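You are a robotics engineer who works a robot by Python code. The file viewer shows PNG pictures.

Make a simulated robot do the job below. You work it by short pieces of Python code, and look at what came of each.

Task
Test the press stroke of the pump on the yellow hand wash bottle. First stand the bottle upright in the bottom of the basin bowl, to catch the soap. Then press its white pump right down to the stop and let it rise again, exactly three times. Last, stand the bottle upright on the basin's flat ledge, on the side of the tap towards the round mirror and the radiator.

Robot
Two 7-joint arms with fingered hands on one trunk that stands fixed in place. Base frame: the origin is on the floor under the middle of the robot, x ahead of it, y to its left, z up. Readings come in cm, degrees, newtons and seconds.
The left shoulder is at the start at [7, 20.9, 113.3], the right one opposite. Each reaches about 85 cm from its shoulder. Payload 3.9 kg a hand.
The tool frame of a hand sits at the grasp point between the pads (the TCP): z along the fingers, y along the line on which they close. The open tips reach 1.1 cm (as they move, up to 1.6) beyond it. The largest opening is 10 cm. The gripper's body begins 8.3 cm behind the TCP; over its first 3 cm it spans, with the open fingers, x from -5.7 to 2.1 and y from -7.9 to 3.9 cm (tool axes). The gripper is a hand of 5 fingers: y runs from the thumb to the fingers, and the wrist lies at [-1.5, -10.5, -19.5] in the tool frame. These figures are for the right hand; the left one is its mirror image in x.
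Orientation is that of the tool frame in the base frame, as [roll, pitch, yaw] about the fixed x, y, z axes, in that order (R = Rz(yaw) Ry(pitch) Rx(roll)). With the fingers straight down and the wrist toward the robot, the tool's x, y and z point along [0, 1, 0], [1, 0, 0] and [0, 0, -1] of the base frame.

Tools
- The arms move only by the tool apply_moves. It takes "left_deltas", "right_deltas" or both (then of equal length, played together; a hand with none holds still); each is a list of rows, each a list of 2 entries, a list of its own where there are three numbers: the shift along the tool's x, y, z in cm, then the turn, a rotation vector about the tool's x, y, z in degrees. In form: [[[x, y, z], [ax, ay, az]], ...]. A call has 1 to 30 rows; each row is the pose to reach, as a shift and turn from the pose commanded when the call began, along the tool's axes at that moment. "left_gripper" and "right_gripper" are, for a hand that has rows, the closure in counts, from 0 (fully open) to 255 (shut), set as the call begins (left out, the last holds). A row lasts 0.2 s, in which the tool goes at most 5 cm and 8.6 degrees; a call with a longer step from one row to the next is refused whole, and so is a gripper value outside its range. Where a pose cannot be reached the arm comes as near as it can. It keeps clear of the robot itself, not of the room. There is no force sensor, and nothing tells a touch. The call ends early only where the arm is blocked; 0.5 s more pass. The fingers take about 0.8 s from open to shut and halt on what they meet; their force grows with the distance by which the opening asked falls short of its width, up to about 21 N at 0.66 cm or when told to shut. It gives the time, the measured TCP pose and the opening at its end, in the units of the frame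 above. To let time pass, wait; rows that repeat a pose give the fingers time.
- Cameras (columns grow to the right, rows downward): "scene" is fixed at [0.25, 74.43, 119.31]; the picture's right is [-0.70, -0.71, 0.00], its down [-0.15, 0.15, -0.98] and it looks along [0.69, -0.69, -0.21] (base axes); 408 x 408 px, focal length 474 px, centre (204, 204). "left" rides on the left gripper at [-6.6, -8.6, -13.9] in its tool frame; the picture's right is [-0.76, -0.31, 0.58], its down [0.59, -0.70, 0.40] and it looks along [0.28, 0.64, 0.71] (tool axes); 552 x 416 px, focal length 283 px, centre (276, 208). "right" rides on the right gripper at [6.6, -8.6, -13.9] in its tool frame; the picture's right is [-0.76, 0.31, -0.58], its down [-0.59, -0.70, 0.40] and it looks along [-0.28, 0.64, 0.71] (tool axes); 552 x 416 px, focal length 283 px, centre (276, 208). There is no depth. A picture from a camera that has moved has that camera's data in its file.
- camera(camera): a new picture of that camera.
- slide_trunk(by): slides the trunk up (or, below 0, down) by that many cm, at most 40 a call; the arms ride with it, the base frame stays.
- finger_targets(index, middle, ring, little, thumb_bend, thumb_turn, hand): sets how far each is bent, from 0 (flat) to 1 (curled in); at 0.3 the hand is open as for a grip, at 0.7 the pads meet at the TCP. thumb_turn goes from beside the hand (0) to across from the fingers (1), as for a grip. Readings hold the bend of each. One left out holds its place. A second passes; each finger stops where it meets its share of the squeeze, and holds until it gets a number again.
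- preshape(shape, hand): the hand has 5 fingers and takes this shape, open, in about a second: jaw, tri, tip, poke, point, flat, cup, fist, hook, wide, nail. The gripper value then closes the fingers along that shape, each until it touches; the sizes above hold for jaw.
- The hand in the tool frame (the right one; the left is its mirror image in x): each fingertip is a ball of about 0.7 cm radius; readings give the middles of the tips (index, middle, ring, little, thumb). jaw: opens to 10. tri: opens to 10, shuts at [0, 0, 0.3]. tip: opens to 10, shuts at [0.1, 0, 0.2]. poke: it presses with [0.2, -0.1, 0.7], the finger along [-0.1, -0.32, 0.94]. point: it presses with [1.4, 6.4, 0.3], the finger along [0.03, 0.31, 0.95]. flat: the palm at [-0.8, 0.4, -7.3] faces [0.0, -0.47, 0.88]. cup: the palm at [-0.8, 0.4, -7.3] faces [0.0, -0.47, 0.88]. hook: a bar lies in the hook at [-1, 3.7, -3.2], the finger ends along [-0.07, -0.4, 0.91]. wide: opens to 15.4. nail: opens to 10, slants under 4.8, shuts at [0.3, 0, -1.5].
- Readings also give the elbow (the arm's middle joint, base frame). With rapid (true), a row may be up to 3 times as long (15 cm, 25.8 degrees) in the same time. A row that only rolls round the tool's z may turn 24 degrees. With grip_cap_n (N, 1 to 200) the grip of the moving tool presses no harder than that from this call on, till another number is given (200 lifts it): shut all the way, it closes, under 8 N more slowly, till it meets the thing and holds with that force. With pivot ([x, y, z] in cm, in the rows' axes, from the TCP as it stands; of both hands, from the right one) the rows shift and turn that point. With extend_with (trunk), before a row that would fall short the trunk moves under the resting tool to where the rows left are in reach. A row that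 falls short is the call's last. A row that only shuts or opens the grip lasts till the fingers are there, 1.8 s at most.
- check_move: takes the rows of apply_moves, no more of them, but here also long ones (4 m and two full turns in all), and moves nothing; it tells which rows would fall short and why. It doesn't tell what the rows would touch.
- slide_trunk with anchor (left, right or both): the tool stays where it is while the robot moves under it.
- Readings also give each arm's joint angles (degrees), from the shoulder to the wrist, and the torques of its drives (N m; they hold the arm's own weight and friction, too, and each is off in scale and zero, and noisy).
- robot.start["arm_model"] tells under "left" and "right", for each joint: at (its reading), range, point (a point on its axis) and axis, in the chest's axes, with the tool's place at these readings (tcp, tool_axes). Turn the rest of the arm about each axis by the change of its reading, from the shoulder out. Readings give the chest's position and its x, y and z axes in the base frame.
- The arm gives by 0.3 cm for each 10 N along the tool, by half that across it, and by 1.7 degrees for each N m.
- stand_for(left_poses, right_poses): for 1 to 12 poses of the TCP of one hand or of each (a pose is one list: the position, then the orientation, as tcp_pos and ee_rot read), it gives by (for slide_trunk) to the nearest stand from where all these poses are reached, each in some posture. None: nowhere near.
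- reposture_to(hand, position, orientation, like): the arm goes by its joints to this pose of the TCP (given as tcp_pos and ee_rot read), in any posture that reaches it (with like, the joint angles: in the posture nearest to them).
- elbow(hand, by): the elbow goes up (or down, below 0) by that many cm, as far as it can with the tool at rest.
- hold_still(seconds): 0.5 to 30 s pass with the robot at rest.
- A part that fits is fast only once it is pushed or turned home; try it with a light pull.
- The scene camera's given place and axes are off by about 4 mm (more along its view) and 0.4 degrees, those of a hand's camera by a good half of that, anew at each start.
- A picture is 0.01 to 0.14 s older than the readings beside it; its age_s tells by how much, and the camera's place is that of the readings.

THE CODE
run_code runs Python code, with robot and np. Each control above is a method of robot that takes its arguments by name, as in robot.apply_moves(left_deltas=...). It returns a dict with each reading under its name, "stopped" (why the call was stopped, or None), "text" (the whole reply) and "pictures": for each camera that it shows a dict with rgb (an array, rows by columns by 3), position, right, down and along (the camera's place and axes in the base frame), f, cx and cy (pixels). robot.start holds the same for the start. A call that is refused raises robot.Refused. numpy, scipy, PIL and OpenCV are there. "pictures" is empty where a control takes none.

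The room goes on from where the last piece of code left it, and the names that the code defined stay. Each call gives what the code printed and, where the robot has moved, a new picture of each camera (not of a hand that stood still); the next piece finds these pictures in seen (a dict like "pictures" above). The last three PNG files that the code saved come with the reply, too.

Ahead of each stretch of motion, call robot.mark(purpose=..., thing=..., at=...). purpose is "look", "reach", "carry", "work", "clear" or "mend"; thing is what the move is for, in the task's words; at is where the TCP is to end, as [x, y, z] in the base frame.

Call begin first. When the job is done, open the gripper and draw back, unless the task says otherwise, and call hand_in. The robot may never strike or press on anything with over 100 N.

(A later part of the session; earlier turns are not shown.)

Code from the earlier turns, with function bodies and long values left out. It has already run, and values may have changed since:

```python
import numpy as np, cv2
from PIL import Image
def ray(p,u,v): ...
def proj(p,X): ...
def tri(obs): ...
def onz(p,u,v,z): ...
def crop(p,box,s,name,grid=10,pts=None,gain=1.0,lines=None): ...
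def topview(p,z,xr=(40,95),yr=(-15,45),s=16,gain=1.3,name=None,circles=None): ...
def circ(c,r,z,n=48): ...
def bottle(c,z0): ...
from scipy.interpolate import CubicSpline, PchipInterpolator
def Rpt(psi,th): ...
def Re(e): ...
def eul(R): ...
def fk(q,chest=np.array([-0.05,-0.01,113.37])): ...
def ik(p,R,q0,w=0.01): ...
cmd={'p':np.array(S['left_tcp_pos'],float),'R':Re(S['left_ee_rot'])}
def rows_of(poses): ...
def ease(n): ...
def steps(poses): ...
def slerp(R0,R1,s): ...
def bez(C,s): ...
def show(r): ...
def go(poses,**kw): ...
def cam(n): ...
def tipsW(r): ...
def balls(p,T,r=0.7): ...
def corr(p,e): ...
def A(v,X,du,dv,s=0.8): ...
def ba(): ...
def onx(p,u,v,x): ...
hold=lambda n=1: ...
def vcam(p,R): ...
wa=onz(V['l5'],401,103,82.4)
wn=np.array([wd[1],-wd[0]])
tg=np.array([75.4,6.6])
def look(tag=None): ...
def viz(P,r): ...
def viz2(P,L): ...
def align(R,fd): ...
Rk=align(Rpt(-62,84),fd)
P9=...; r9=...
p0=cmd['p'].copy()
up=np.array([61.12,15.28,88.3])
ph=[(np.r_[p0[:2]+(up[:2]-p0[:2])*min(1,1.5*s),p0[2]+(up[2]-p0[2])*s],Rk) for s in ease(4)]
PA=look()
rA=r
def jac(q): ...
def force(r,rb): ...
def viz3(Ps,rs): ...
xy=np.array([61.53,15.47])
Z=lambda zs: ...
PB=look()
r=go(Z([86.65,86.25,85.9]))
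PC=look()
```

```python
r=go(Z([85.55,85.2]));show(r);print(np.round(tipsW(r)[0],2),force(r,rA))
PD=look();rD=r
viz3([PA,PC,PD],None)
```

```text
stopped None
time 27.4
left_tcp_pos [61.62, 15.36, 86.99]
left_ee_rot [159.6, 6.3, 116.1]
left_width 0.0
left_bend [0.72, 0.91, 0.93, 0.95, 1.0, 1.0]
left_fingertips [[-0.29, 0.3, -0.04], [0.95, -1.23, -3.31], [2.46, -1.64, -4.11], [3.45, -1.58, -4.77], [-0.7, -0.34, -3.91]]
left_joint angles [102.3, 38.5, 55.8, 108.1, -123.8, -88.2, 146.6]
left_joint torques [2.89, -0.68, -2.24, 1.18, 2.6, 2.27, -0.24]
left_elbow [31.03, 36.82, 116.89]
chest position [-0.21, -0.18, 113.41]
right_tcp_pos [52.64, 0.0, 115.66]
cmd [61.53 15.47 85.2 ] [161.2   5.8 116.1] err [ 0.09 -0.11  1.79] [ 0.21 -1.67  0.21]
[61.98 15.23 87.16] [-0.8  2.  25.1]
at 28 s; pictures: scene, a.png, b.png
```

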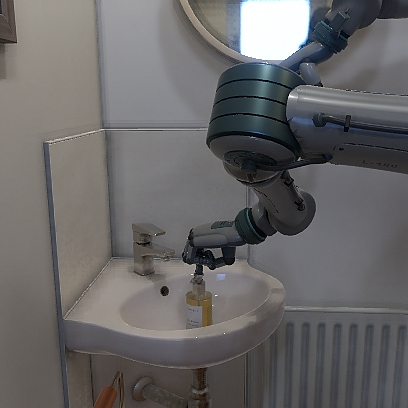

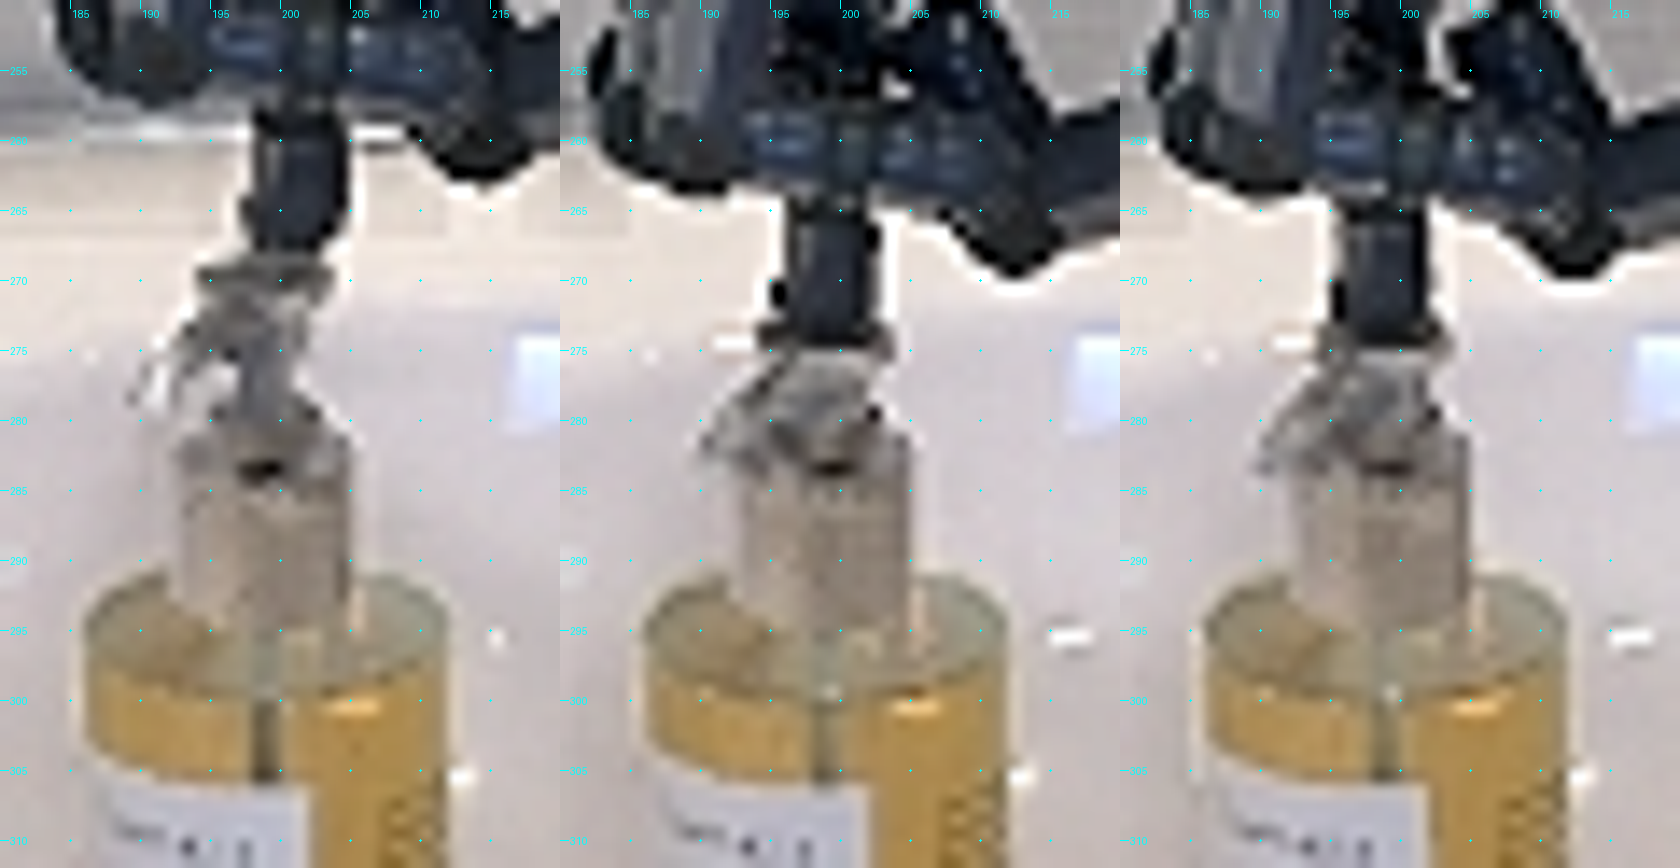

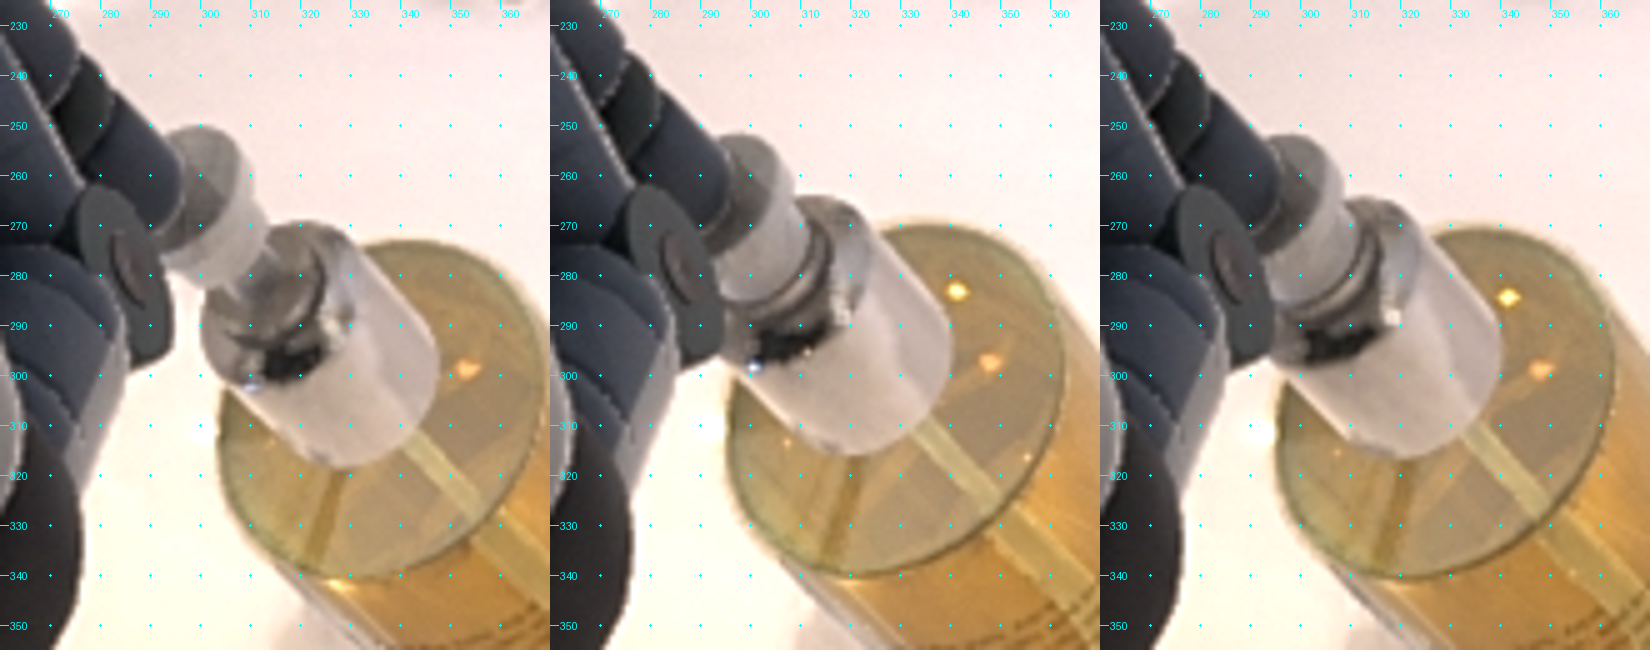

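```python
def zramp(z1,n):
    z=cmd['p'][2];return Z([z+(z1-z)*s for s in ease(n)])
r=go(zramp(88.55,5));show(r);print(np.round(tipsW(r)[0],2),force(r,rA))
PE=look();rE=r
viz3([PA,PD,PE],None)
```

```text
stopped None
time 29.3
left_tcp_pos [61.48, 15.42, 88.68]
left_ee_rot [161.1, 5.8, 116.3]
left_width 0.0
left_bend [0.73, 0.91, 0.93, 0.95, 1.0, 1.0]
left_fingertips [[-0.36, 0.07, 0.1], [0.95, -1.23, -3.31], [2.46, -1.64, -4.11], [3.45, -1.58, -4.77], [-0.7, -0.34, -3.91]]
left_joint angles [105.4, 39.7, 56.3, 109.7, -119.8, -88.3, 144.0]
left_joint torques [15.65, 0.04, 6.83, -1.79, -0.89, -0.73, 0.01]
left_elbow [30.41, 37.16, 117.92]
chest position [-0.05, 0.12, 113.33]
right_tcp_pos [53.01, -0.02, 115.66]
cmd [61.53 15.47 88.55] [161.2   5.8 116.1] err [-0.05 -0.05  0.13] [-0.   -0.11  0.25]
[61.73 15.14 88.64] [ 1.1 -0.8 -0.6]
at 29 s; pictures: scene, right, left, a.png, b.png
```

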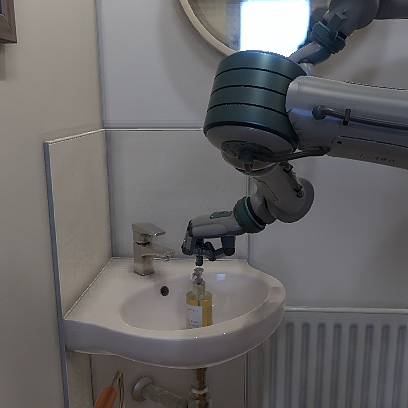

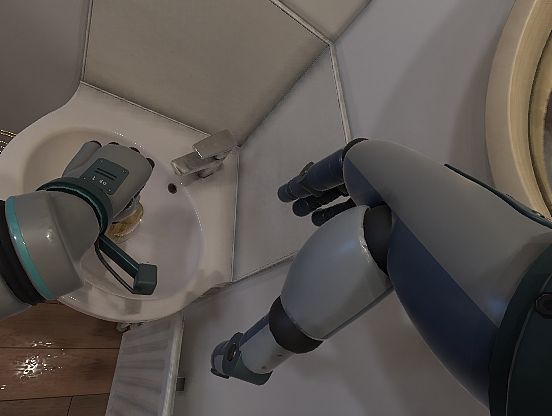

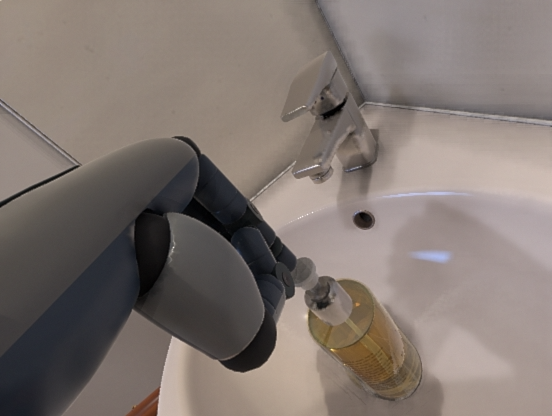

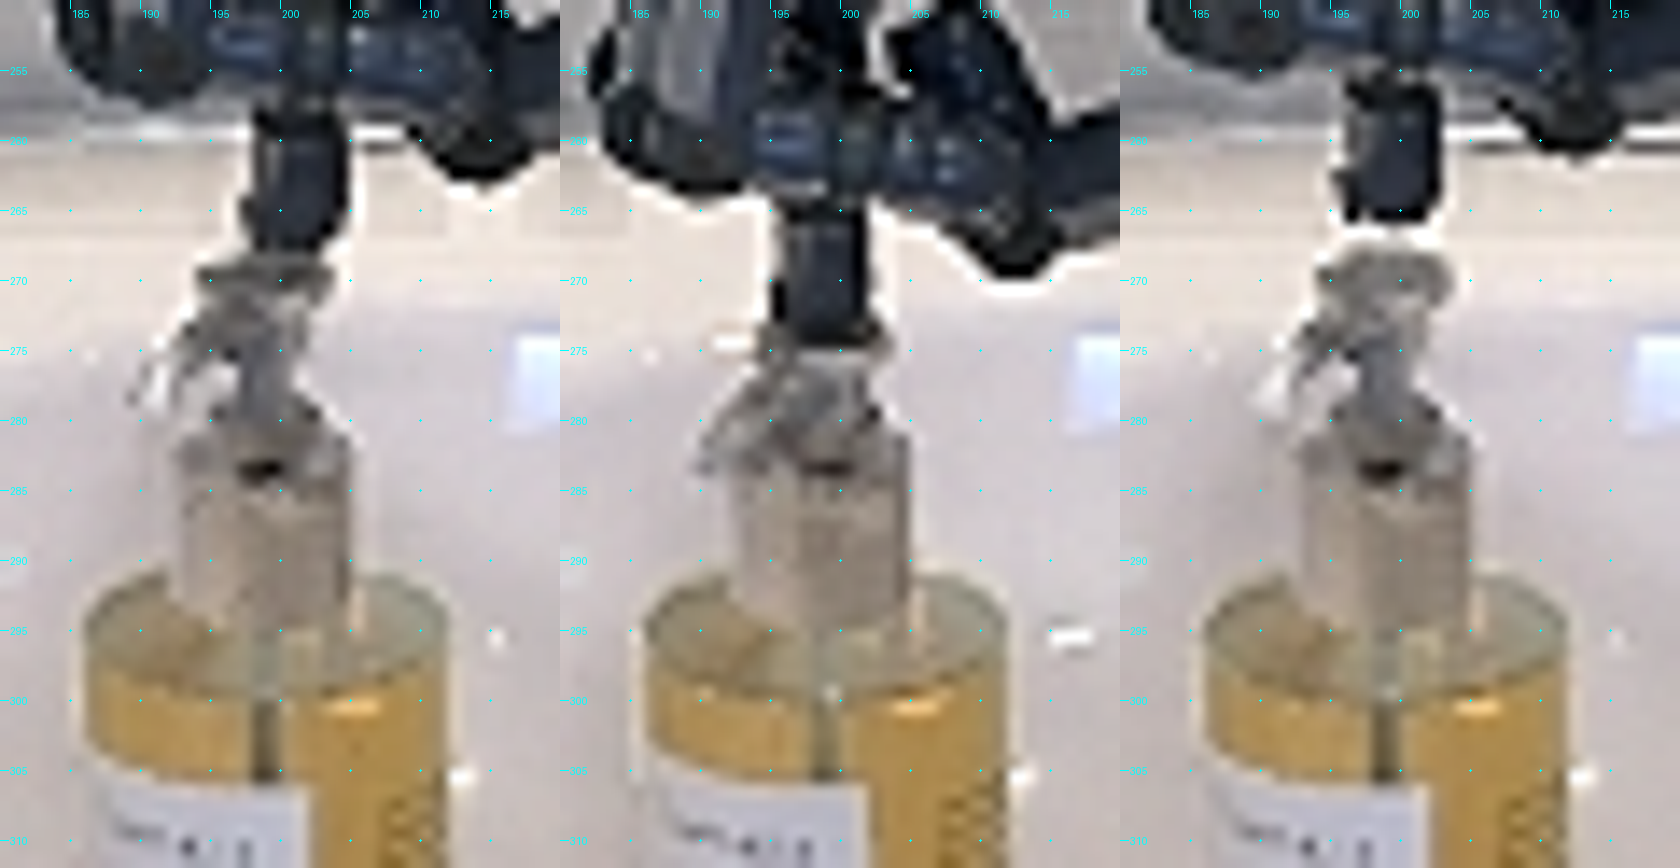

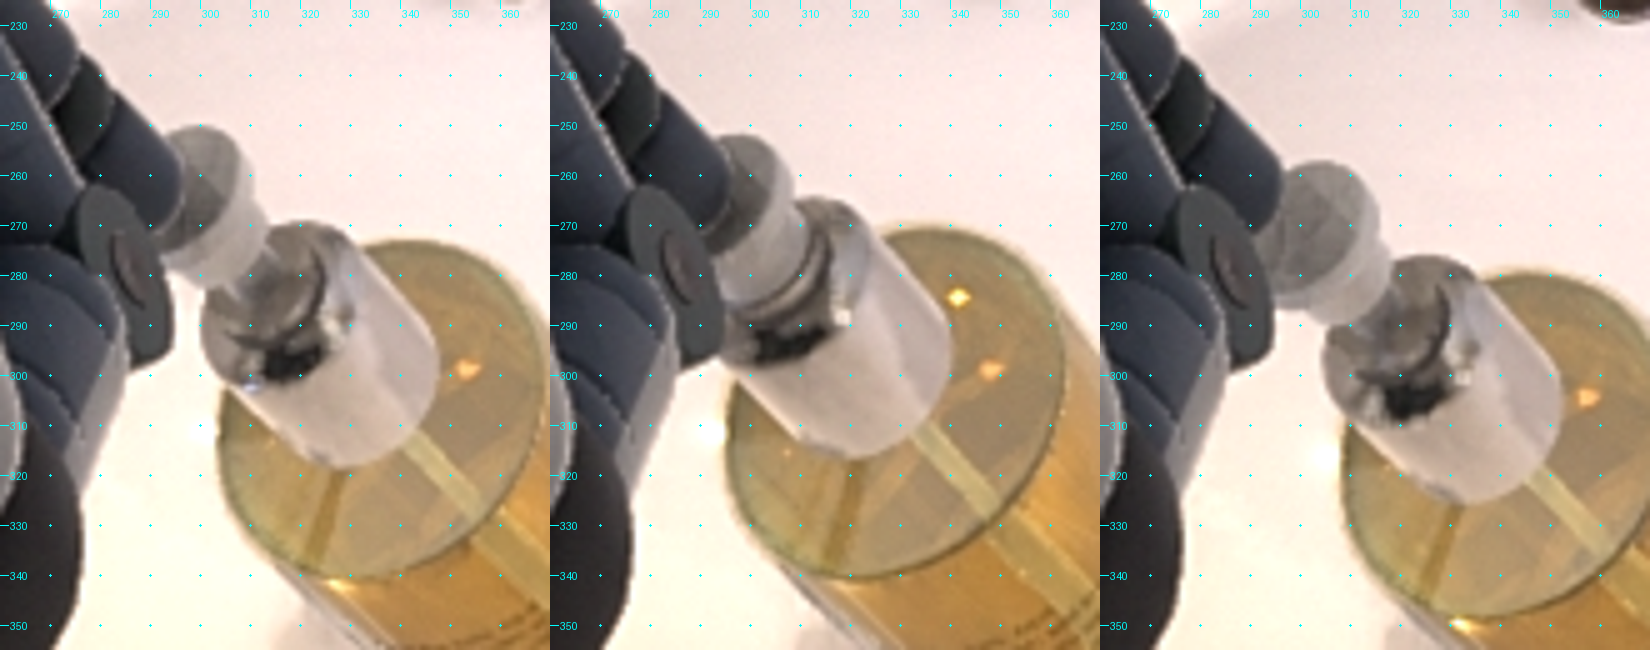

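```python
r=go(zramp(85.4,7));show(r);print(np.round(tipsW(r)[0],2),force(r,rA))
PF=look();rF=r
if r['stopped'] is None and r['left_tcp_pos'][2]<87.12:
    r=go(zramp(88.55,5));show(r);print(np.round(tipsW(r)[0],2),force(r,rA))
    PG=look();rG=r
    viz3([PD,PF,PG],None)
else: viz3([PD,PF],None)
```

```text
stopped None
time 31.2
left_tcp_pos [61.56, 15.28, 86.98]
left_ee_rot [159.6, 6.3, 116.1]
left_width 0.0
left_bend [0.72, 0.91, 0.93, 0.95, 1.0, 1.0]
left_fingertips [[-0.31, 0.19, 0.03], [0.95, -1.23, -3.31], [2.46, -1.64, -4.11], [3.45, -1.58, -4.77], [-0.7, -0.34, -3.91]]
left_joint angles [102.3, 38.6, 55.9, 108.1, -123.7, -88.2, 146.5]
left_joint torques [2.95, -1.32, -1.55, 0.74, 2.38, 1.83, -0.22]
left_elbow [31.1, 36.9, 116.63]
chest position [-0.36, -0.03, 113.4]
right_tcp_pos [52.59, -0.07, 115.7]
cmd [61.53 15.47 85.4 ] [161.2   5.8 116.1] err [ 0.03 -0.19  1.58] [ 0.21 -1.67  0.21]
[61.86 15.09 87.05] [-0.6  1.4 23.5]
stopped None
time 33.2
left_tcp_pos [61.61, 15.52, 88.57]
left_ee_rot [161.0, 5.7, 116.2]
left_width 0.0
left_bend [0.73, 0.91, 0.93, 0.95, 1.0, 1.0]
left_fingertips [[-0.28, 0.08, 0.06], [0.95, -1.23, -3.31], [2.46, -1.64, -4.11], [3.45, -1.58, -4.77], [-0.7, -0.34, -3.91]]
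left_joint angles [105.2, 39.7, 56.4, 109.5, -119.9, -88.2, 143.8]
left_joint torques [15.93, 0.57, 6.84, -1.32, -0.93, -0.82, 0.05]
left_elbow [30.27, 37.7, 118.21]
chest position [-0.17, 0.03, 113.34]
right_tcp_pos [52.96, -0.05, 115.55]
cmd [61.53 15.47 88.55] [161.2   5.8 116.1] err [0.08 0.05 0.02] [ 0.13 -0.16  0.16]
[61.82 15.31 88.57] [ 2.7 -1.  -1.9]
at 33 s; pictures: scene, a.png, b.png
```

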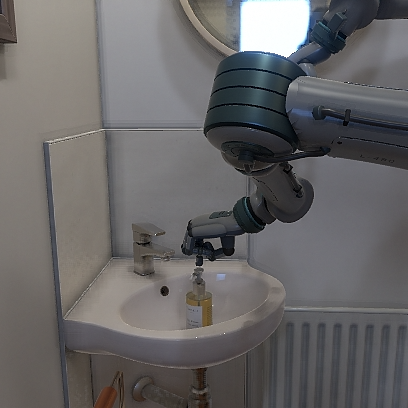

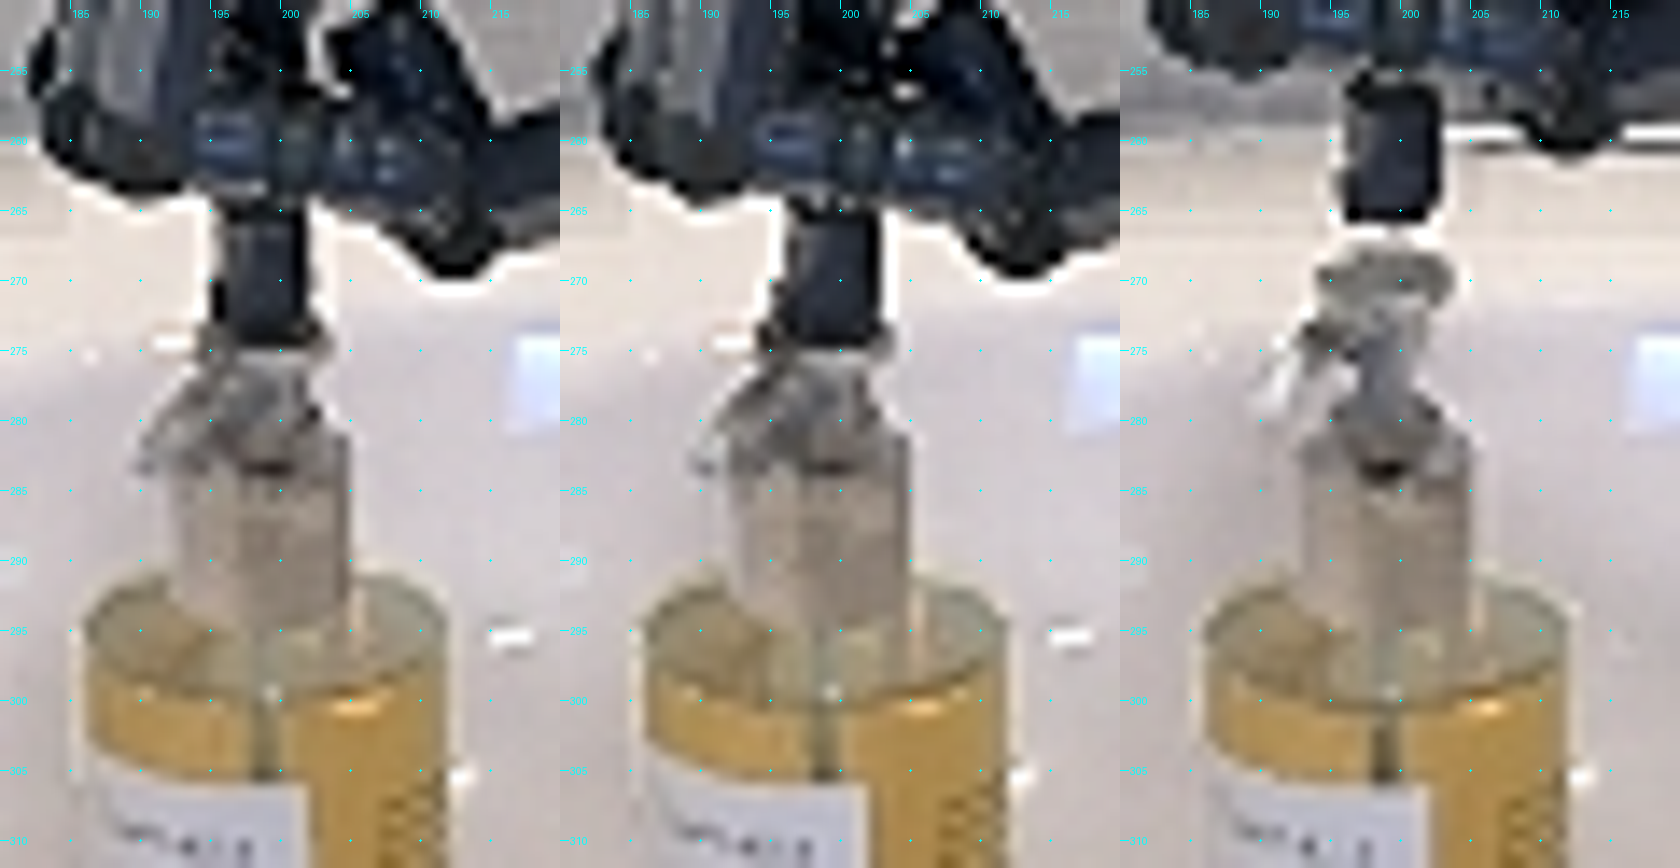

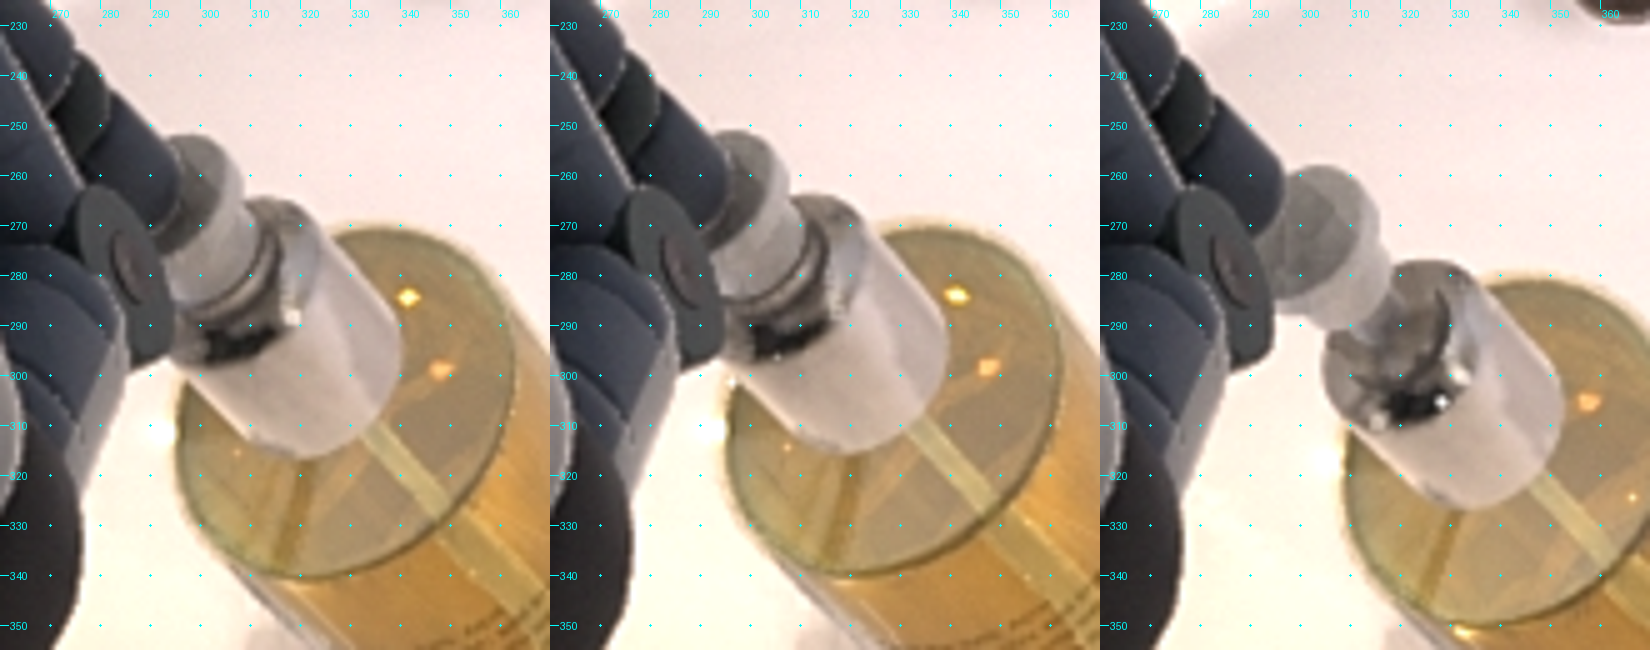

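```python
r=go(zramp(85.4,7));show(r);print(np.round(tipsW(r)[0],2),force(r,rA))
PH=look();rH=r
if r['stopped'] is None and r['left_tcp_pos'][2]<87.12:
    Rg2=Rpt(-88,81);pre2=np.array([61.8,15.1,91.0]);p0=cmd['p'].copy()
    zs=[85.7,86.4,87.3,88.2,89.0,89.6,90.1,90.5,90.8,90.95,91.0]
    us=[0,0,0,0,0.03,0.17,0.37,0.59,0.79,0.94,1]
    ph=[(np.r_[p0[:2]+(pre2[:2]-p0[:2])*u,z],slerp(Rk,Rg2,u)) for z,u in zip(zs,us)]
    print(steps(ph));ck=robot.check_move(left_deltas=rows_of(ph))['text'];print(ck)
    if 'every row is in reach' in ck:
        robot.mark(purpose="clear",thing="white pump",at=[61.8,15.1,91.0])
        r=go(ph);show(r)
        PI=look();rI=r
        viz3([PD,PH,PI],None)
else: viz3([PD,PH],None)
```

```text
stopped None
time 34.8
left_tcp_pos [61.64, 15.33, 86.97]
left_ee_rot [159.7, 6.2, 116.1]
left_width 0.0
left_bend [0.72, 0.91, 0.93, 0.95, 1.0, 1.0]
left_fingertips [[-0.26, 0.3, 0.01], [0.95, -1.23, -3.31], [2.46, -1.64, -4.11], [3.45, -1.58, -4.77], [-0.7, -0.34, -3.91]]
left_joint angles [101.9, 38.7, 56.3, 108.0, -123.7, -88.3, 146.2]
left_joint torques [4.25, -1.14, -0.68, 0.77, 2.25, 1.79, -0.2]
left_elbow [30.9, 36.71, 116.99]
chest position [-0.3, 0.01, 113.39]
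right_tcp_pos [52.62, -0.14, 115.62]
cmd [61.53 15.47 85.4 ] [161.2   5.8 116.1] err [ 0.11 -0.14  1.57] [ 0.25 -1.54  0.2 ]
[62.01 15.23 87.09] [ 0.1  1.7 21.4]
(np.float64(0.9), np.float64(7.14))
every row is in reach
left fingertips at the last pose, as now bent (base frame): [[62.1, 14.8, 91.0], [60.5, 16.4, 94.1], [60.1, 18.0, 94.7], [60.0, 19.2, 95.2], [61.5, 15.0, 94.9]]
stopped None
time 37.5
left_tcp_pos [61.83, 14.99, 91.08]
left_ee_rot [180.0, 9.1, 92.2]
left_width 0.0
left_bend [0.72, 0.91, 0.93, 0.95, 1.0, 1.0]
left_fingertips [[-0.32, 0.28, 0.02], [0.95, -1.23, -3.31], [2.46, -1.64, -4.11], [3.45, -1.58, -4.77], [-0.7, -0.34, -3.91]]
left_joint angles [110.6, 49.4, 59.9, 101.8, -96.4, -54.4, 83.3]
left_joint torques [15.94, -1.44, 7.81, -1.73, -0.6, 0.0, 0.11]
left_elbow [27.07, 41.2, 119.11]
chest position [-0.12, 0.06, 113.1]
right_tcp_pos [53.03, -0.04, 115.69]
cmd [61.8 15.1 91. ] [180.   9.  92.] err [ 0.03 -0.11  0.08] [-0.1 -0.   0.2]
at 38 s; pictures: scene, left, a.png, b.png
```

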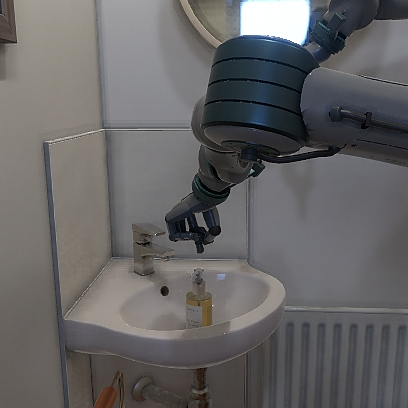

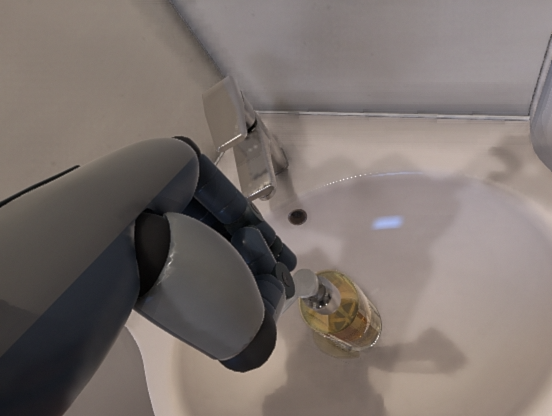

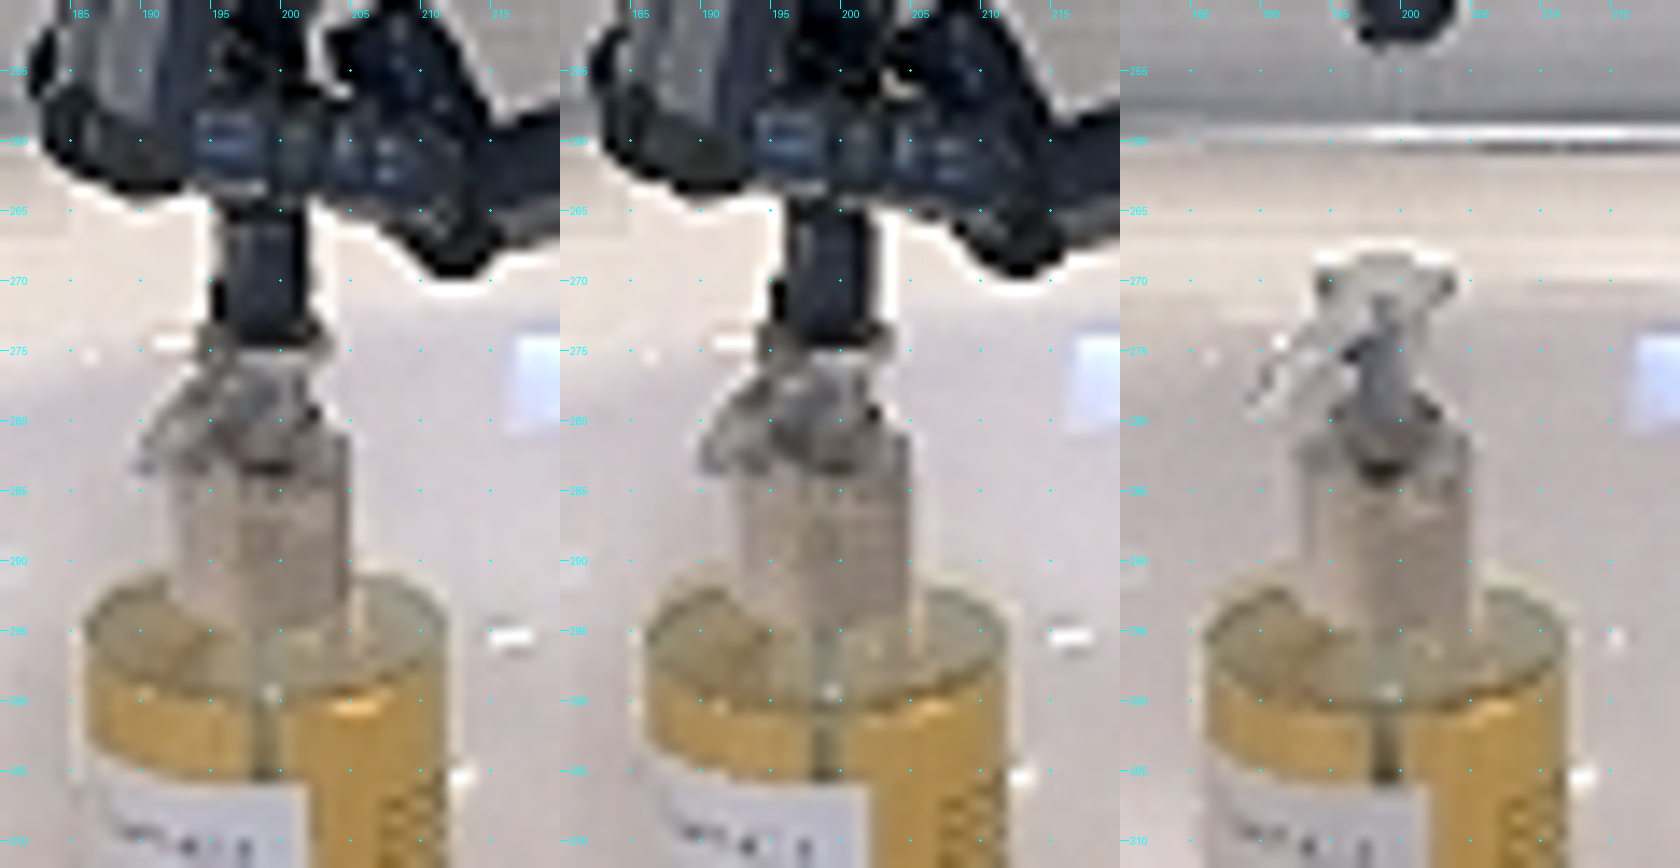

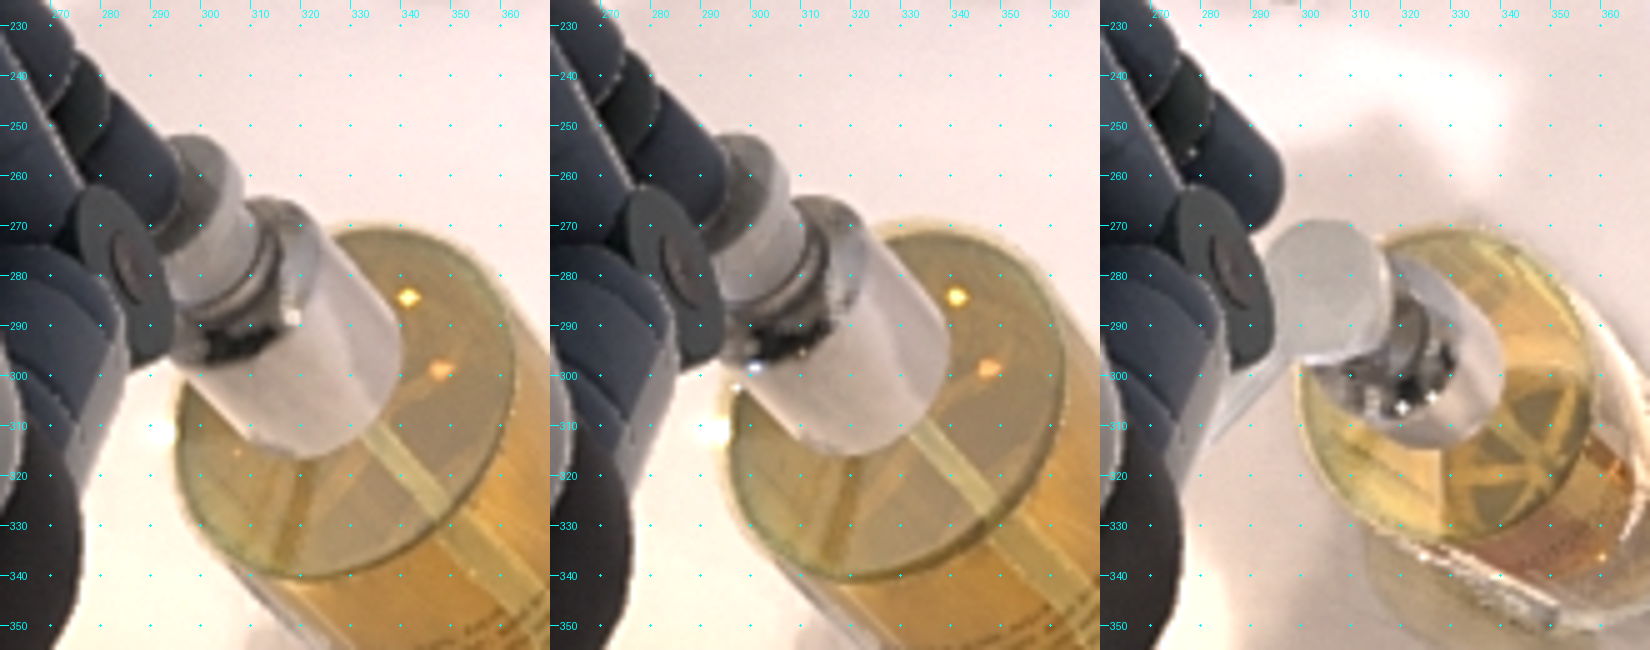

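```python
H,e=tri([(PI['scene'],198.9,269.7),(PI['left'],304.8,282.5)]);print('head',H,e)
Bx=np.array([61.82,15.2])*0.5+H[:2]*0.5
off=np.array([0.17,-0.1,0.38])
G2=np.r_[Bx,72.75+11.2]-Rg2@off;print('G2',G2)
Rf=Rpt(-75,81)
F=np.r_[tg,82.32+11.2]-Rf@off;print('F',F)
def resample(C,n,Rfun):
    C=np.array(C,float);d=np.r_[0,np.cumsum(np.linalg.norm(np.diff(C,axis=0),axis=1))];sp=PchipInterpolator(d/d[-1],C)
    return [(sp(s),Rfun(s)) for s in ease(n)]
def carry_path(G2,F):
    C=[G2,G2+[0,0,3],G2+[0.2,-0.2,7],[62.9,13.9,94.0],[64.6,11.9,95.1],[67.3,9.4,95.5],[71,7.6,95.5],[F[0]-1.0,F[1]+0.3,95.4],[F[0],F[1],94.9]]
    return resample(C,22,lambda s:Rpt(-88+13*np.clip((s-0.65)/0.35,0,1),81))
cp=carry_path(G2,F)
RT=np.array(rI['right_tcp_pos'])+np.array(rI['right_fingertips'])@Re(rI['right_ee_rot']).T
for p,R in cp:
    b=p+R@off;camc=p+R@np.array([-6.9,-9.3,-14.7]);wr=p+R@np.array([1.5,-10.5,-19.5])
    rho=np.sqrt(((abs(b[0]-61.8)+2.55*abs(b[0]-61.8)/max(1e-6,np.hypot(b[0]-61.8,(b[1]-15.3)*.5)))/11.2)**2+((b[1]-15.3)/15.8)**2)
    print(np.round(b[:2],1),'bottom',round(b[2]-11.2,1),'rho',round(rho,2),'spout gap',round(np.hypot(max(0,69.7-b[0]),max(0,13.3-b[1]))-2.55,1),'cam-right',round(np.linalg.norm(RT-camc,axis=1).min(),1),'wrist-right',round(np.linalg.norm(RT-wr,axis=1).min(),1),'cam-wall',round((camc[:2]-wa[:2])@wn,1))
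print(robot.check_move(left_deltas=rows_of([(G2,Rg2)]+cp+[(F,Rf),(F+[0,0,5.5],Rf),(np.array([70,14,102.]),Rf),(np.array([60,22,104.]),Rf)]))['text'])
```

```text
head [61.9044743  15.24125627 87.3159887 ] [array([-0.3, -0.1]), array([0.6, 0.4])]
G2 [61.9659615  15.11572223 84.35191543]
F [75.52466459  6.52111573 93.92191543]
[61.9 15.2] bottom 72.9 rho 0.2 spout gap 5.3 cam-right 18.3 wrist-right 22.1 cam-wall 21.7
[61.9 15.2] bottom 73.3 rho 0.2 spout gap 5.3 cam-right 18.0 wrist-right 21.8 cam-wall 21.7
[61.9 15.2] bottom 74.0 rho 0.2 spout gap 5.3 cam-right 17.4 wrist-right 21.4 cam-wall 21.7
[61.9 15.2] bottom 75.0 rho 0.2 spout gap 5.3 cam-right 16.6 wrist-right 21.0 cam-wall 21.7
[61.9 15.2] bottom 76.1 rho 0.2 spout gap 5.3 cam-right 15.7 wrist-right 20.5 cam-wall 21.7
[61.9 15.2] bottom 77.4 rho 0.21 spout gap 5.2 cam-right 14.7 wrist-right 19.9 cam-wall 21.7
[62.  15.1] bottom 78.8 rho 0.22 spout gap 5.2 cam-right 13.5 wrist-right 19.3 cam-wall 21.6
[62.1 14.9] bottom 80.4 rho 0.23 spout gap 5.0 cam-right 12.3 wrist-right 18.6 cam-wall 21.3
[62.6 14.3] bottom 81.9 rho 0.27 spout gap 4.6 cam-right 10.7 wrist-right 17.6 cam-wall 20.6
[63.3 13.4] bottom 82.9 rho 0.35 spout gap 3.9 cam-right 9.2 wrist-right 16.3 cam-wall 19.4
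[64.4 12.1] bottom 83.5 rho 0.48 spout gap 2.9 cam-right 7.5 wrist-right 14.7 cam-wall 17.7
[65.6 10.8] bottom 83.8 rho 0.61 spout gap 2.2 cam-right 6.2 wrist-right 13.1 cam-wall 16.0
[66.9  9.7] bottom 83.9 rho 0.74 spout gap 2.0 cam-right 5.3 wrist-right 11.8 cam-wall 14.3
[68.3  8.9] bottom 83.9 rho 0.88 spout gap 2.1 cam-right 5.0 wrist-right 10.5 cam-wall 12.4
[69.7  8.1] bottom 83.9 rho 1.02 spout gap 2.6 cam-right 5.2 wrist-right 9.4 cam-wall 10.5
[71.   7.7] bottom 83.9 rho 1.14 spout gap 3.1 cam-right 5.8 wrist-right 8.7 cam-wall 8.9
[72.3  7.4] bottom 83.9 rho 1.25 spout gap 3.4 cam-right 6.8 wrist-right 8.4 cam-wall 7.5
[73.4  7.1] bottom 83.9 rho 1.35 spout gap 3.6 cam-right 7.8 wrist-right 8.4 cam-wall 6.3
[74.3  6.9] bottom 83.8 rho 1.43 spout gap 3.8 cam-right 8.6 wrist-right 8.5 cam-wall 5.4
[74.9  6.8] bottom 83.6 rho 1.49 spout gap 4.0 cam-right 9.2 wrist-right 8.6 cam-wall 4.7
[75.3  6.6] bottom 83.4 rho 1.52 spout gap 4.1 cam-right 9.7 wrist-right 8.7 cam-wall 4.2
[75.4  6.6] bottom 83.3 rho 1.53 spout gap 4.2 cam-right 9.9 wrist-right 8.8 cam-wall 4.1
every row is in reach
left fingertips at the last pose, as now bent (base frame): [[60.2, 21.7, 104.0], [58.5, 23.0, 107.1], [57.7, 24.5, 107.7], [57.3, 25.6, 108.2], [59.7, 21.8, 107.9]]
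at 38 s; pictures: scene
```

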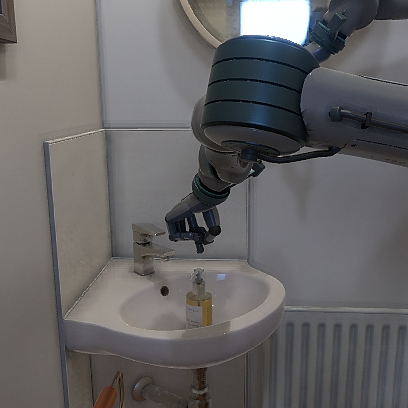

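```python
robot.mark(purpose="reach",thing="yellow hand wash bottle",at=[float(a) for a in np.round(G2,1)])
r=robot.preshape(shape='jaw',hand='left');print(r['left_bend'],r['left_width'],r['stopped'])
if r['left_width']>7 and max(r['left_bend'][:4])<0.5:
    p0=cmd['p'].copy();G2c=G2+[0,0.05,0.03]
    ph=[(np.r_[p0[:2]+(G2c[:2]-p0[:2])*min(1,2*s),p0[2]+(G2c[2]-p0[2])*s],Rg2) for s in ease(8)]
    r=go(ph,left_gripper=135);show(r);print(np.round(tipsW(r),2))
PJ=look();rJ=r
viz2(PJ,bottle(Bx,72.75))
```

```text
[0.31, 0.33, 0.35, 0.42, 0.3, 1.0] 9.7 None
stopped None
time 40.4
left_tcp_pos [61.99, 15.19, 84.36]
left_ee_rot [180.0, 9.0, 92.2]
left_width 4.74
left_bend [0.51, 0.51, 0.51, 0.52, 0.51, 1.0]
left_fingertips [[-0.54, 2.98, 0.45], [1.17, 3.17, 0.41], [2.84, 3.01, 0.21], [4.28, 3.23, -1.13], [0.05, -3.14, 0.33]]
left_joint angles [104.1, 46.9, 56.7, 98.9, -107.1, -47.1, 87.9]
left_joint torques [16.06, -0.72, 7.65, -1.53, -0.59, 0.08, 0.09]
left_elbow [28.11, 39.97, 116.7]
chest position [-0.13, 0.06, 113.1]
right_tcp_pos [53.02, -0.05, 115.68]
cmd [61.97 15.17 84.38] [180.   9.  92.] err [ 0.02  0.02 -0.02] [ 0.  -0.   0.2]
[[64.99 14.7  84.  ]
 [65.12 16.4  83.77]
 [64.89 18.08 83.71]
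 [65.05 19.71 84.81]
 [58.85 15.07 84.03]]
at 40 s; pictures: scene, left, a.png, b.png, c.png
```

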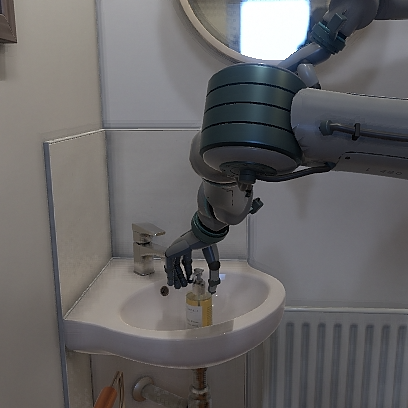

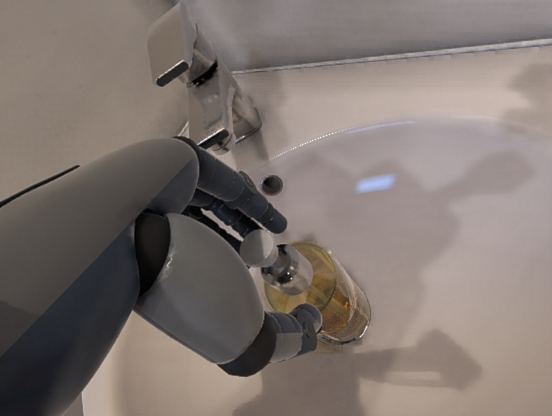

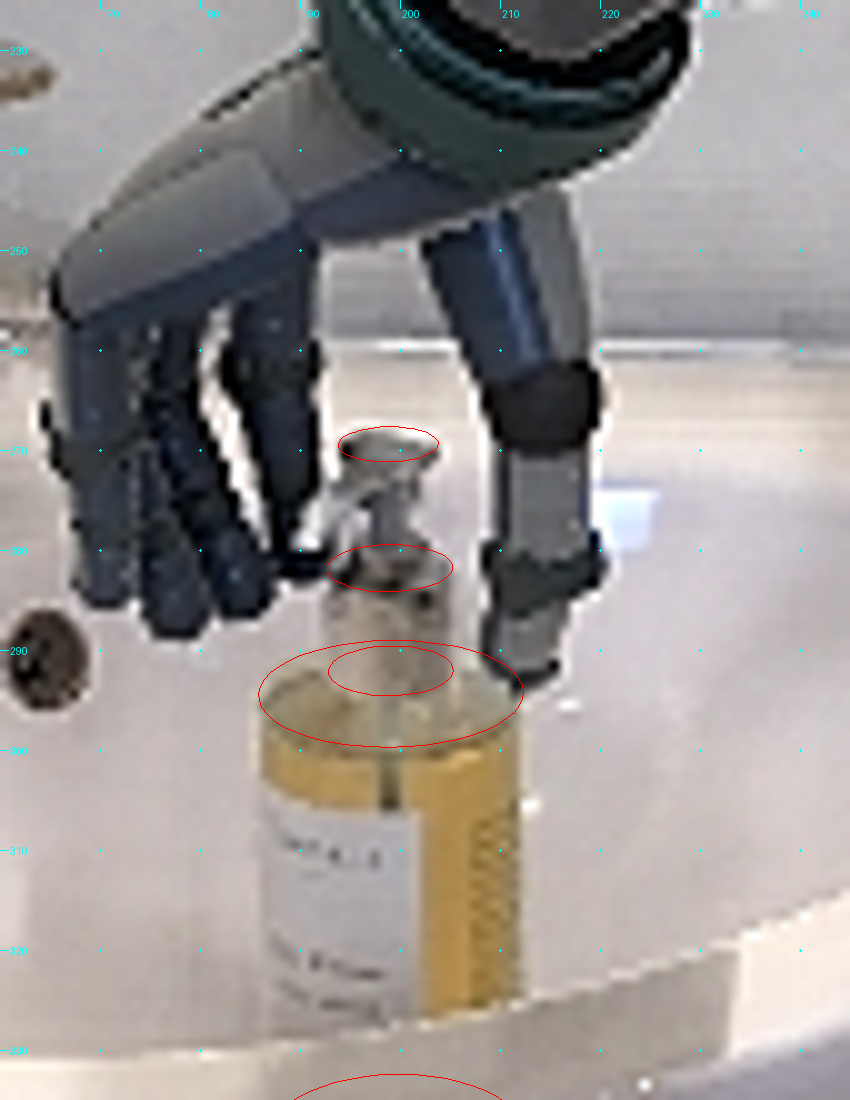

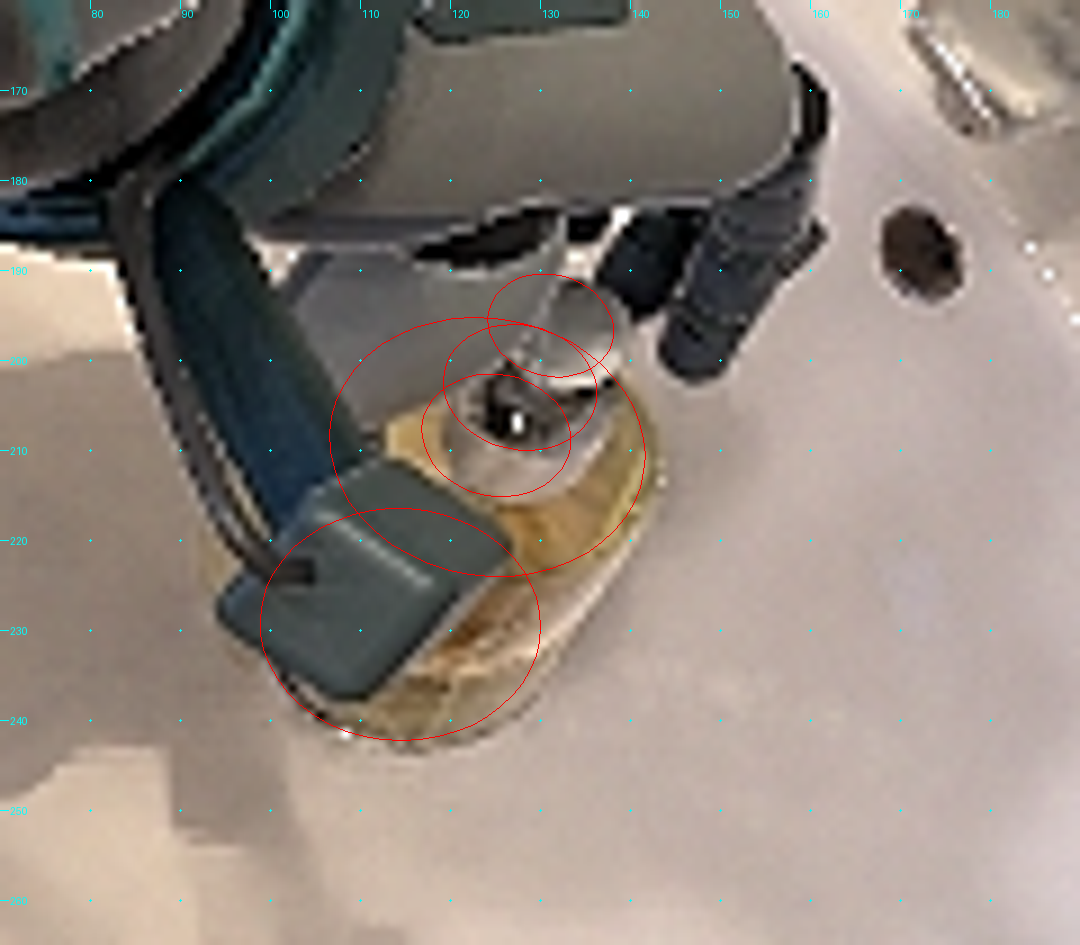

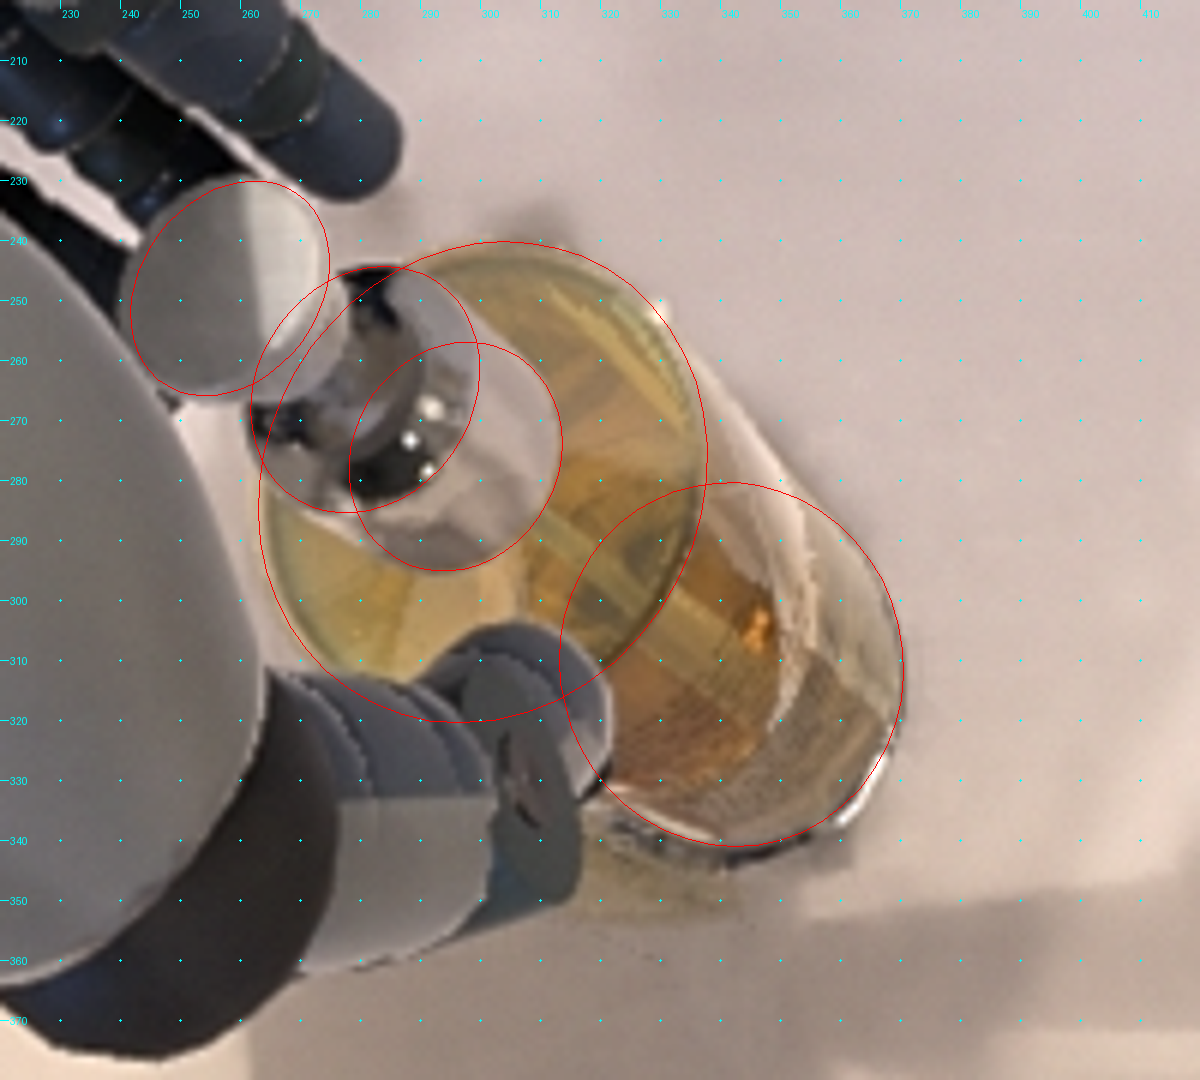

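```python
r=go(hold(2),left_gripper=245);show(r);print(np.round(tipsW(r),2))
PK=look();rK=r
viz2(PK,bottle(Bx,72.75))
```

```text
stopped None
time 42.4
left_tcp_pos [61.98, 15.17, 84.38]
left_ee_rot [179.9, 9.1, 92.2]
left_width 1.66
left_bend [0.61, 0.62, 0.68, 0.68, 0.62, 1.0]
left_fingertips [[-0.57, 1.65, 0.44], [1.06, 1.71, 0.41], [2.82, 1.01, 0.08], [4.2, 1.21, -1.2], [-0.01, -1.71, 0.24]]
left_joint angles [104.1, 46.9, 56.7, 98.9, -107.3, -47.1, 88.0]
left_joint torques [16.35, -0.03, 7.49, -1.72, -0.47, 0.03, 0.02]
left_elbow [28.11, 39.97, 116.7]
chest position [-0.13, 0.06, 113.1]
right_tcp_pos [53.02, -0.05, 115.68]
cmd [61.97 15.17 84.38] [180.   9.  92.] err [ 0.01  0.   -0.  ] [-0.1  -0.1   0.22]
[[63.65 14.6  84.04]
 [63.65 16.22 83.81]
 [62.88 17.98 83.86]
 [63.02 19.55 84.9 ]
 [60.27 15.06 84.14]]
at 43 s; pictures: scene, left, a.png, b.png, c.png
```

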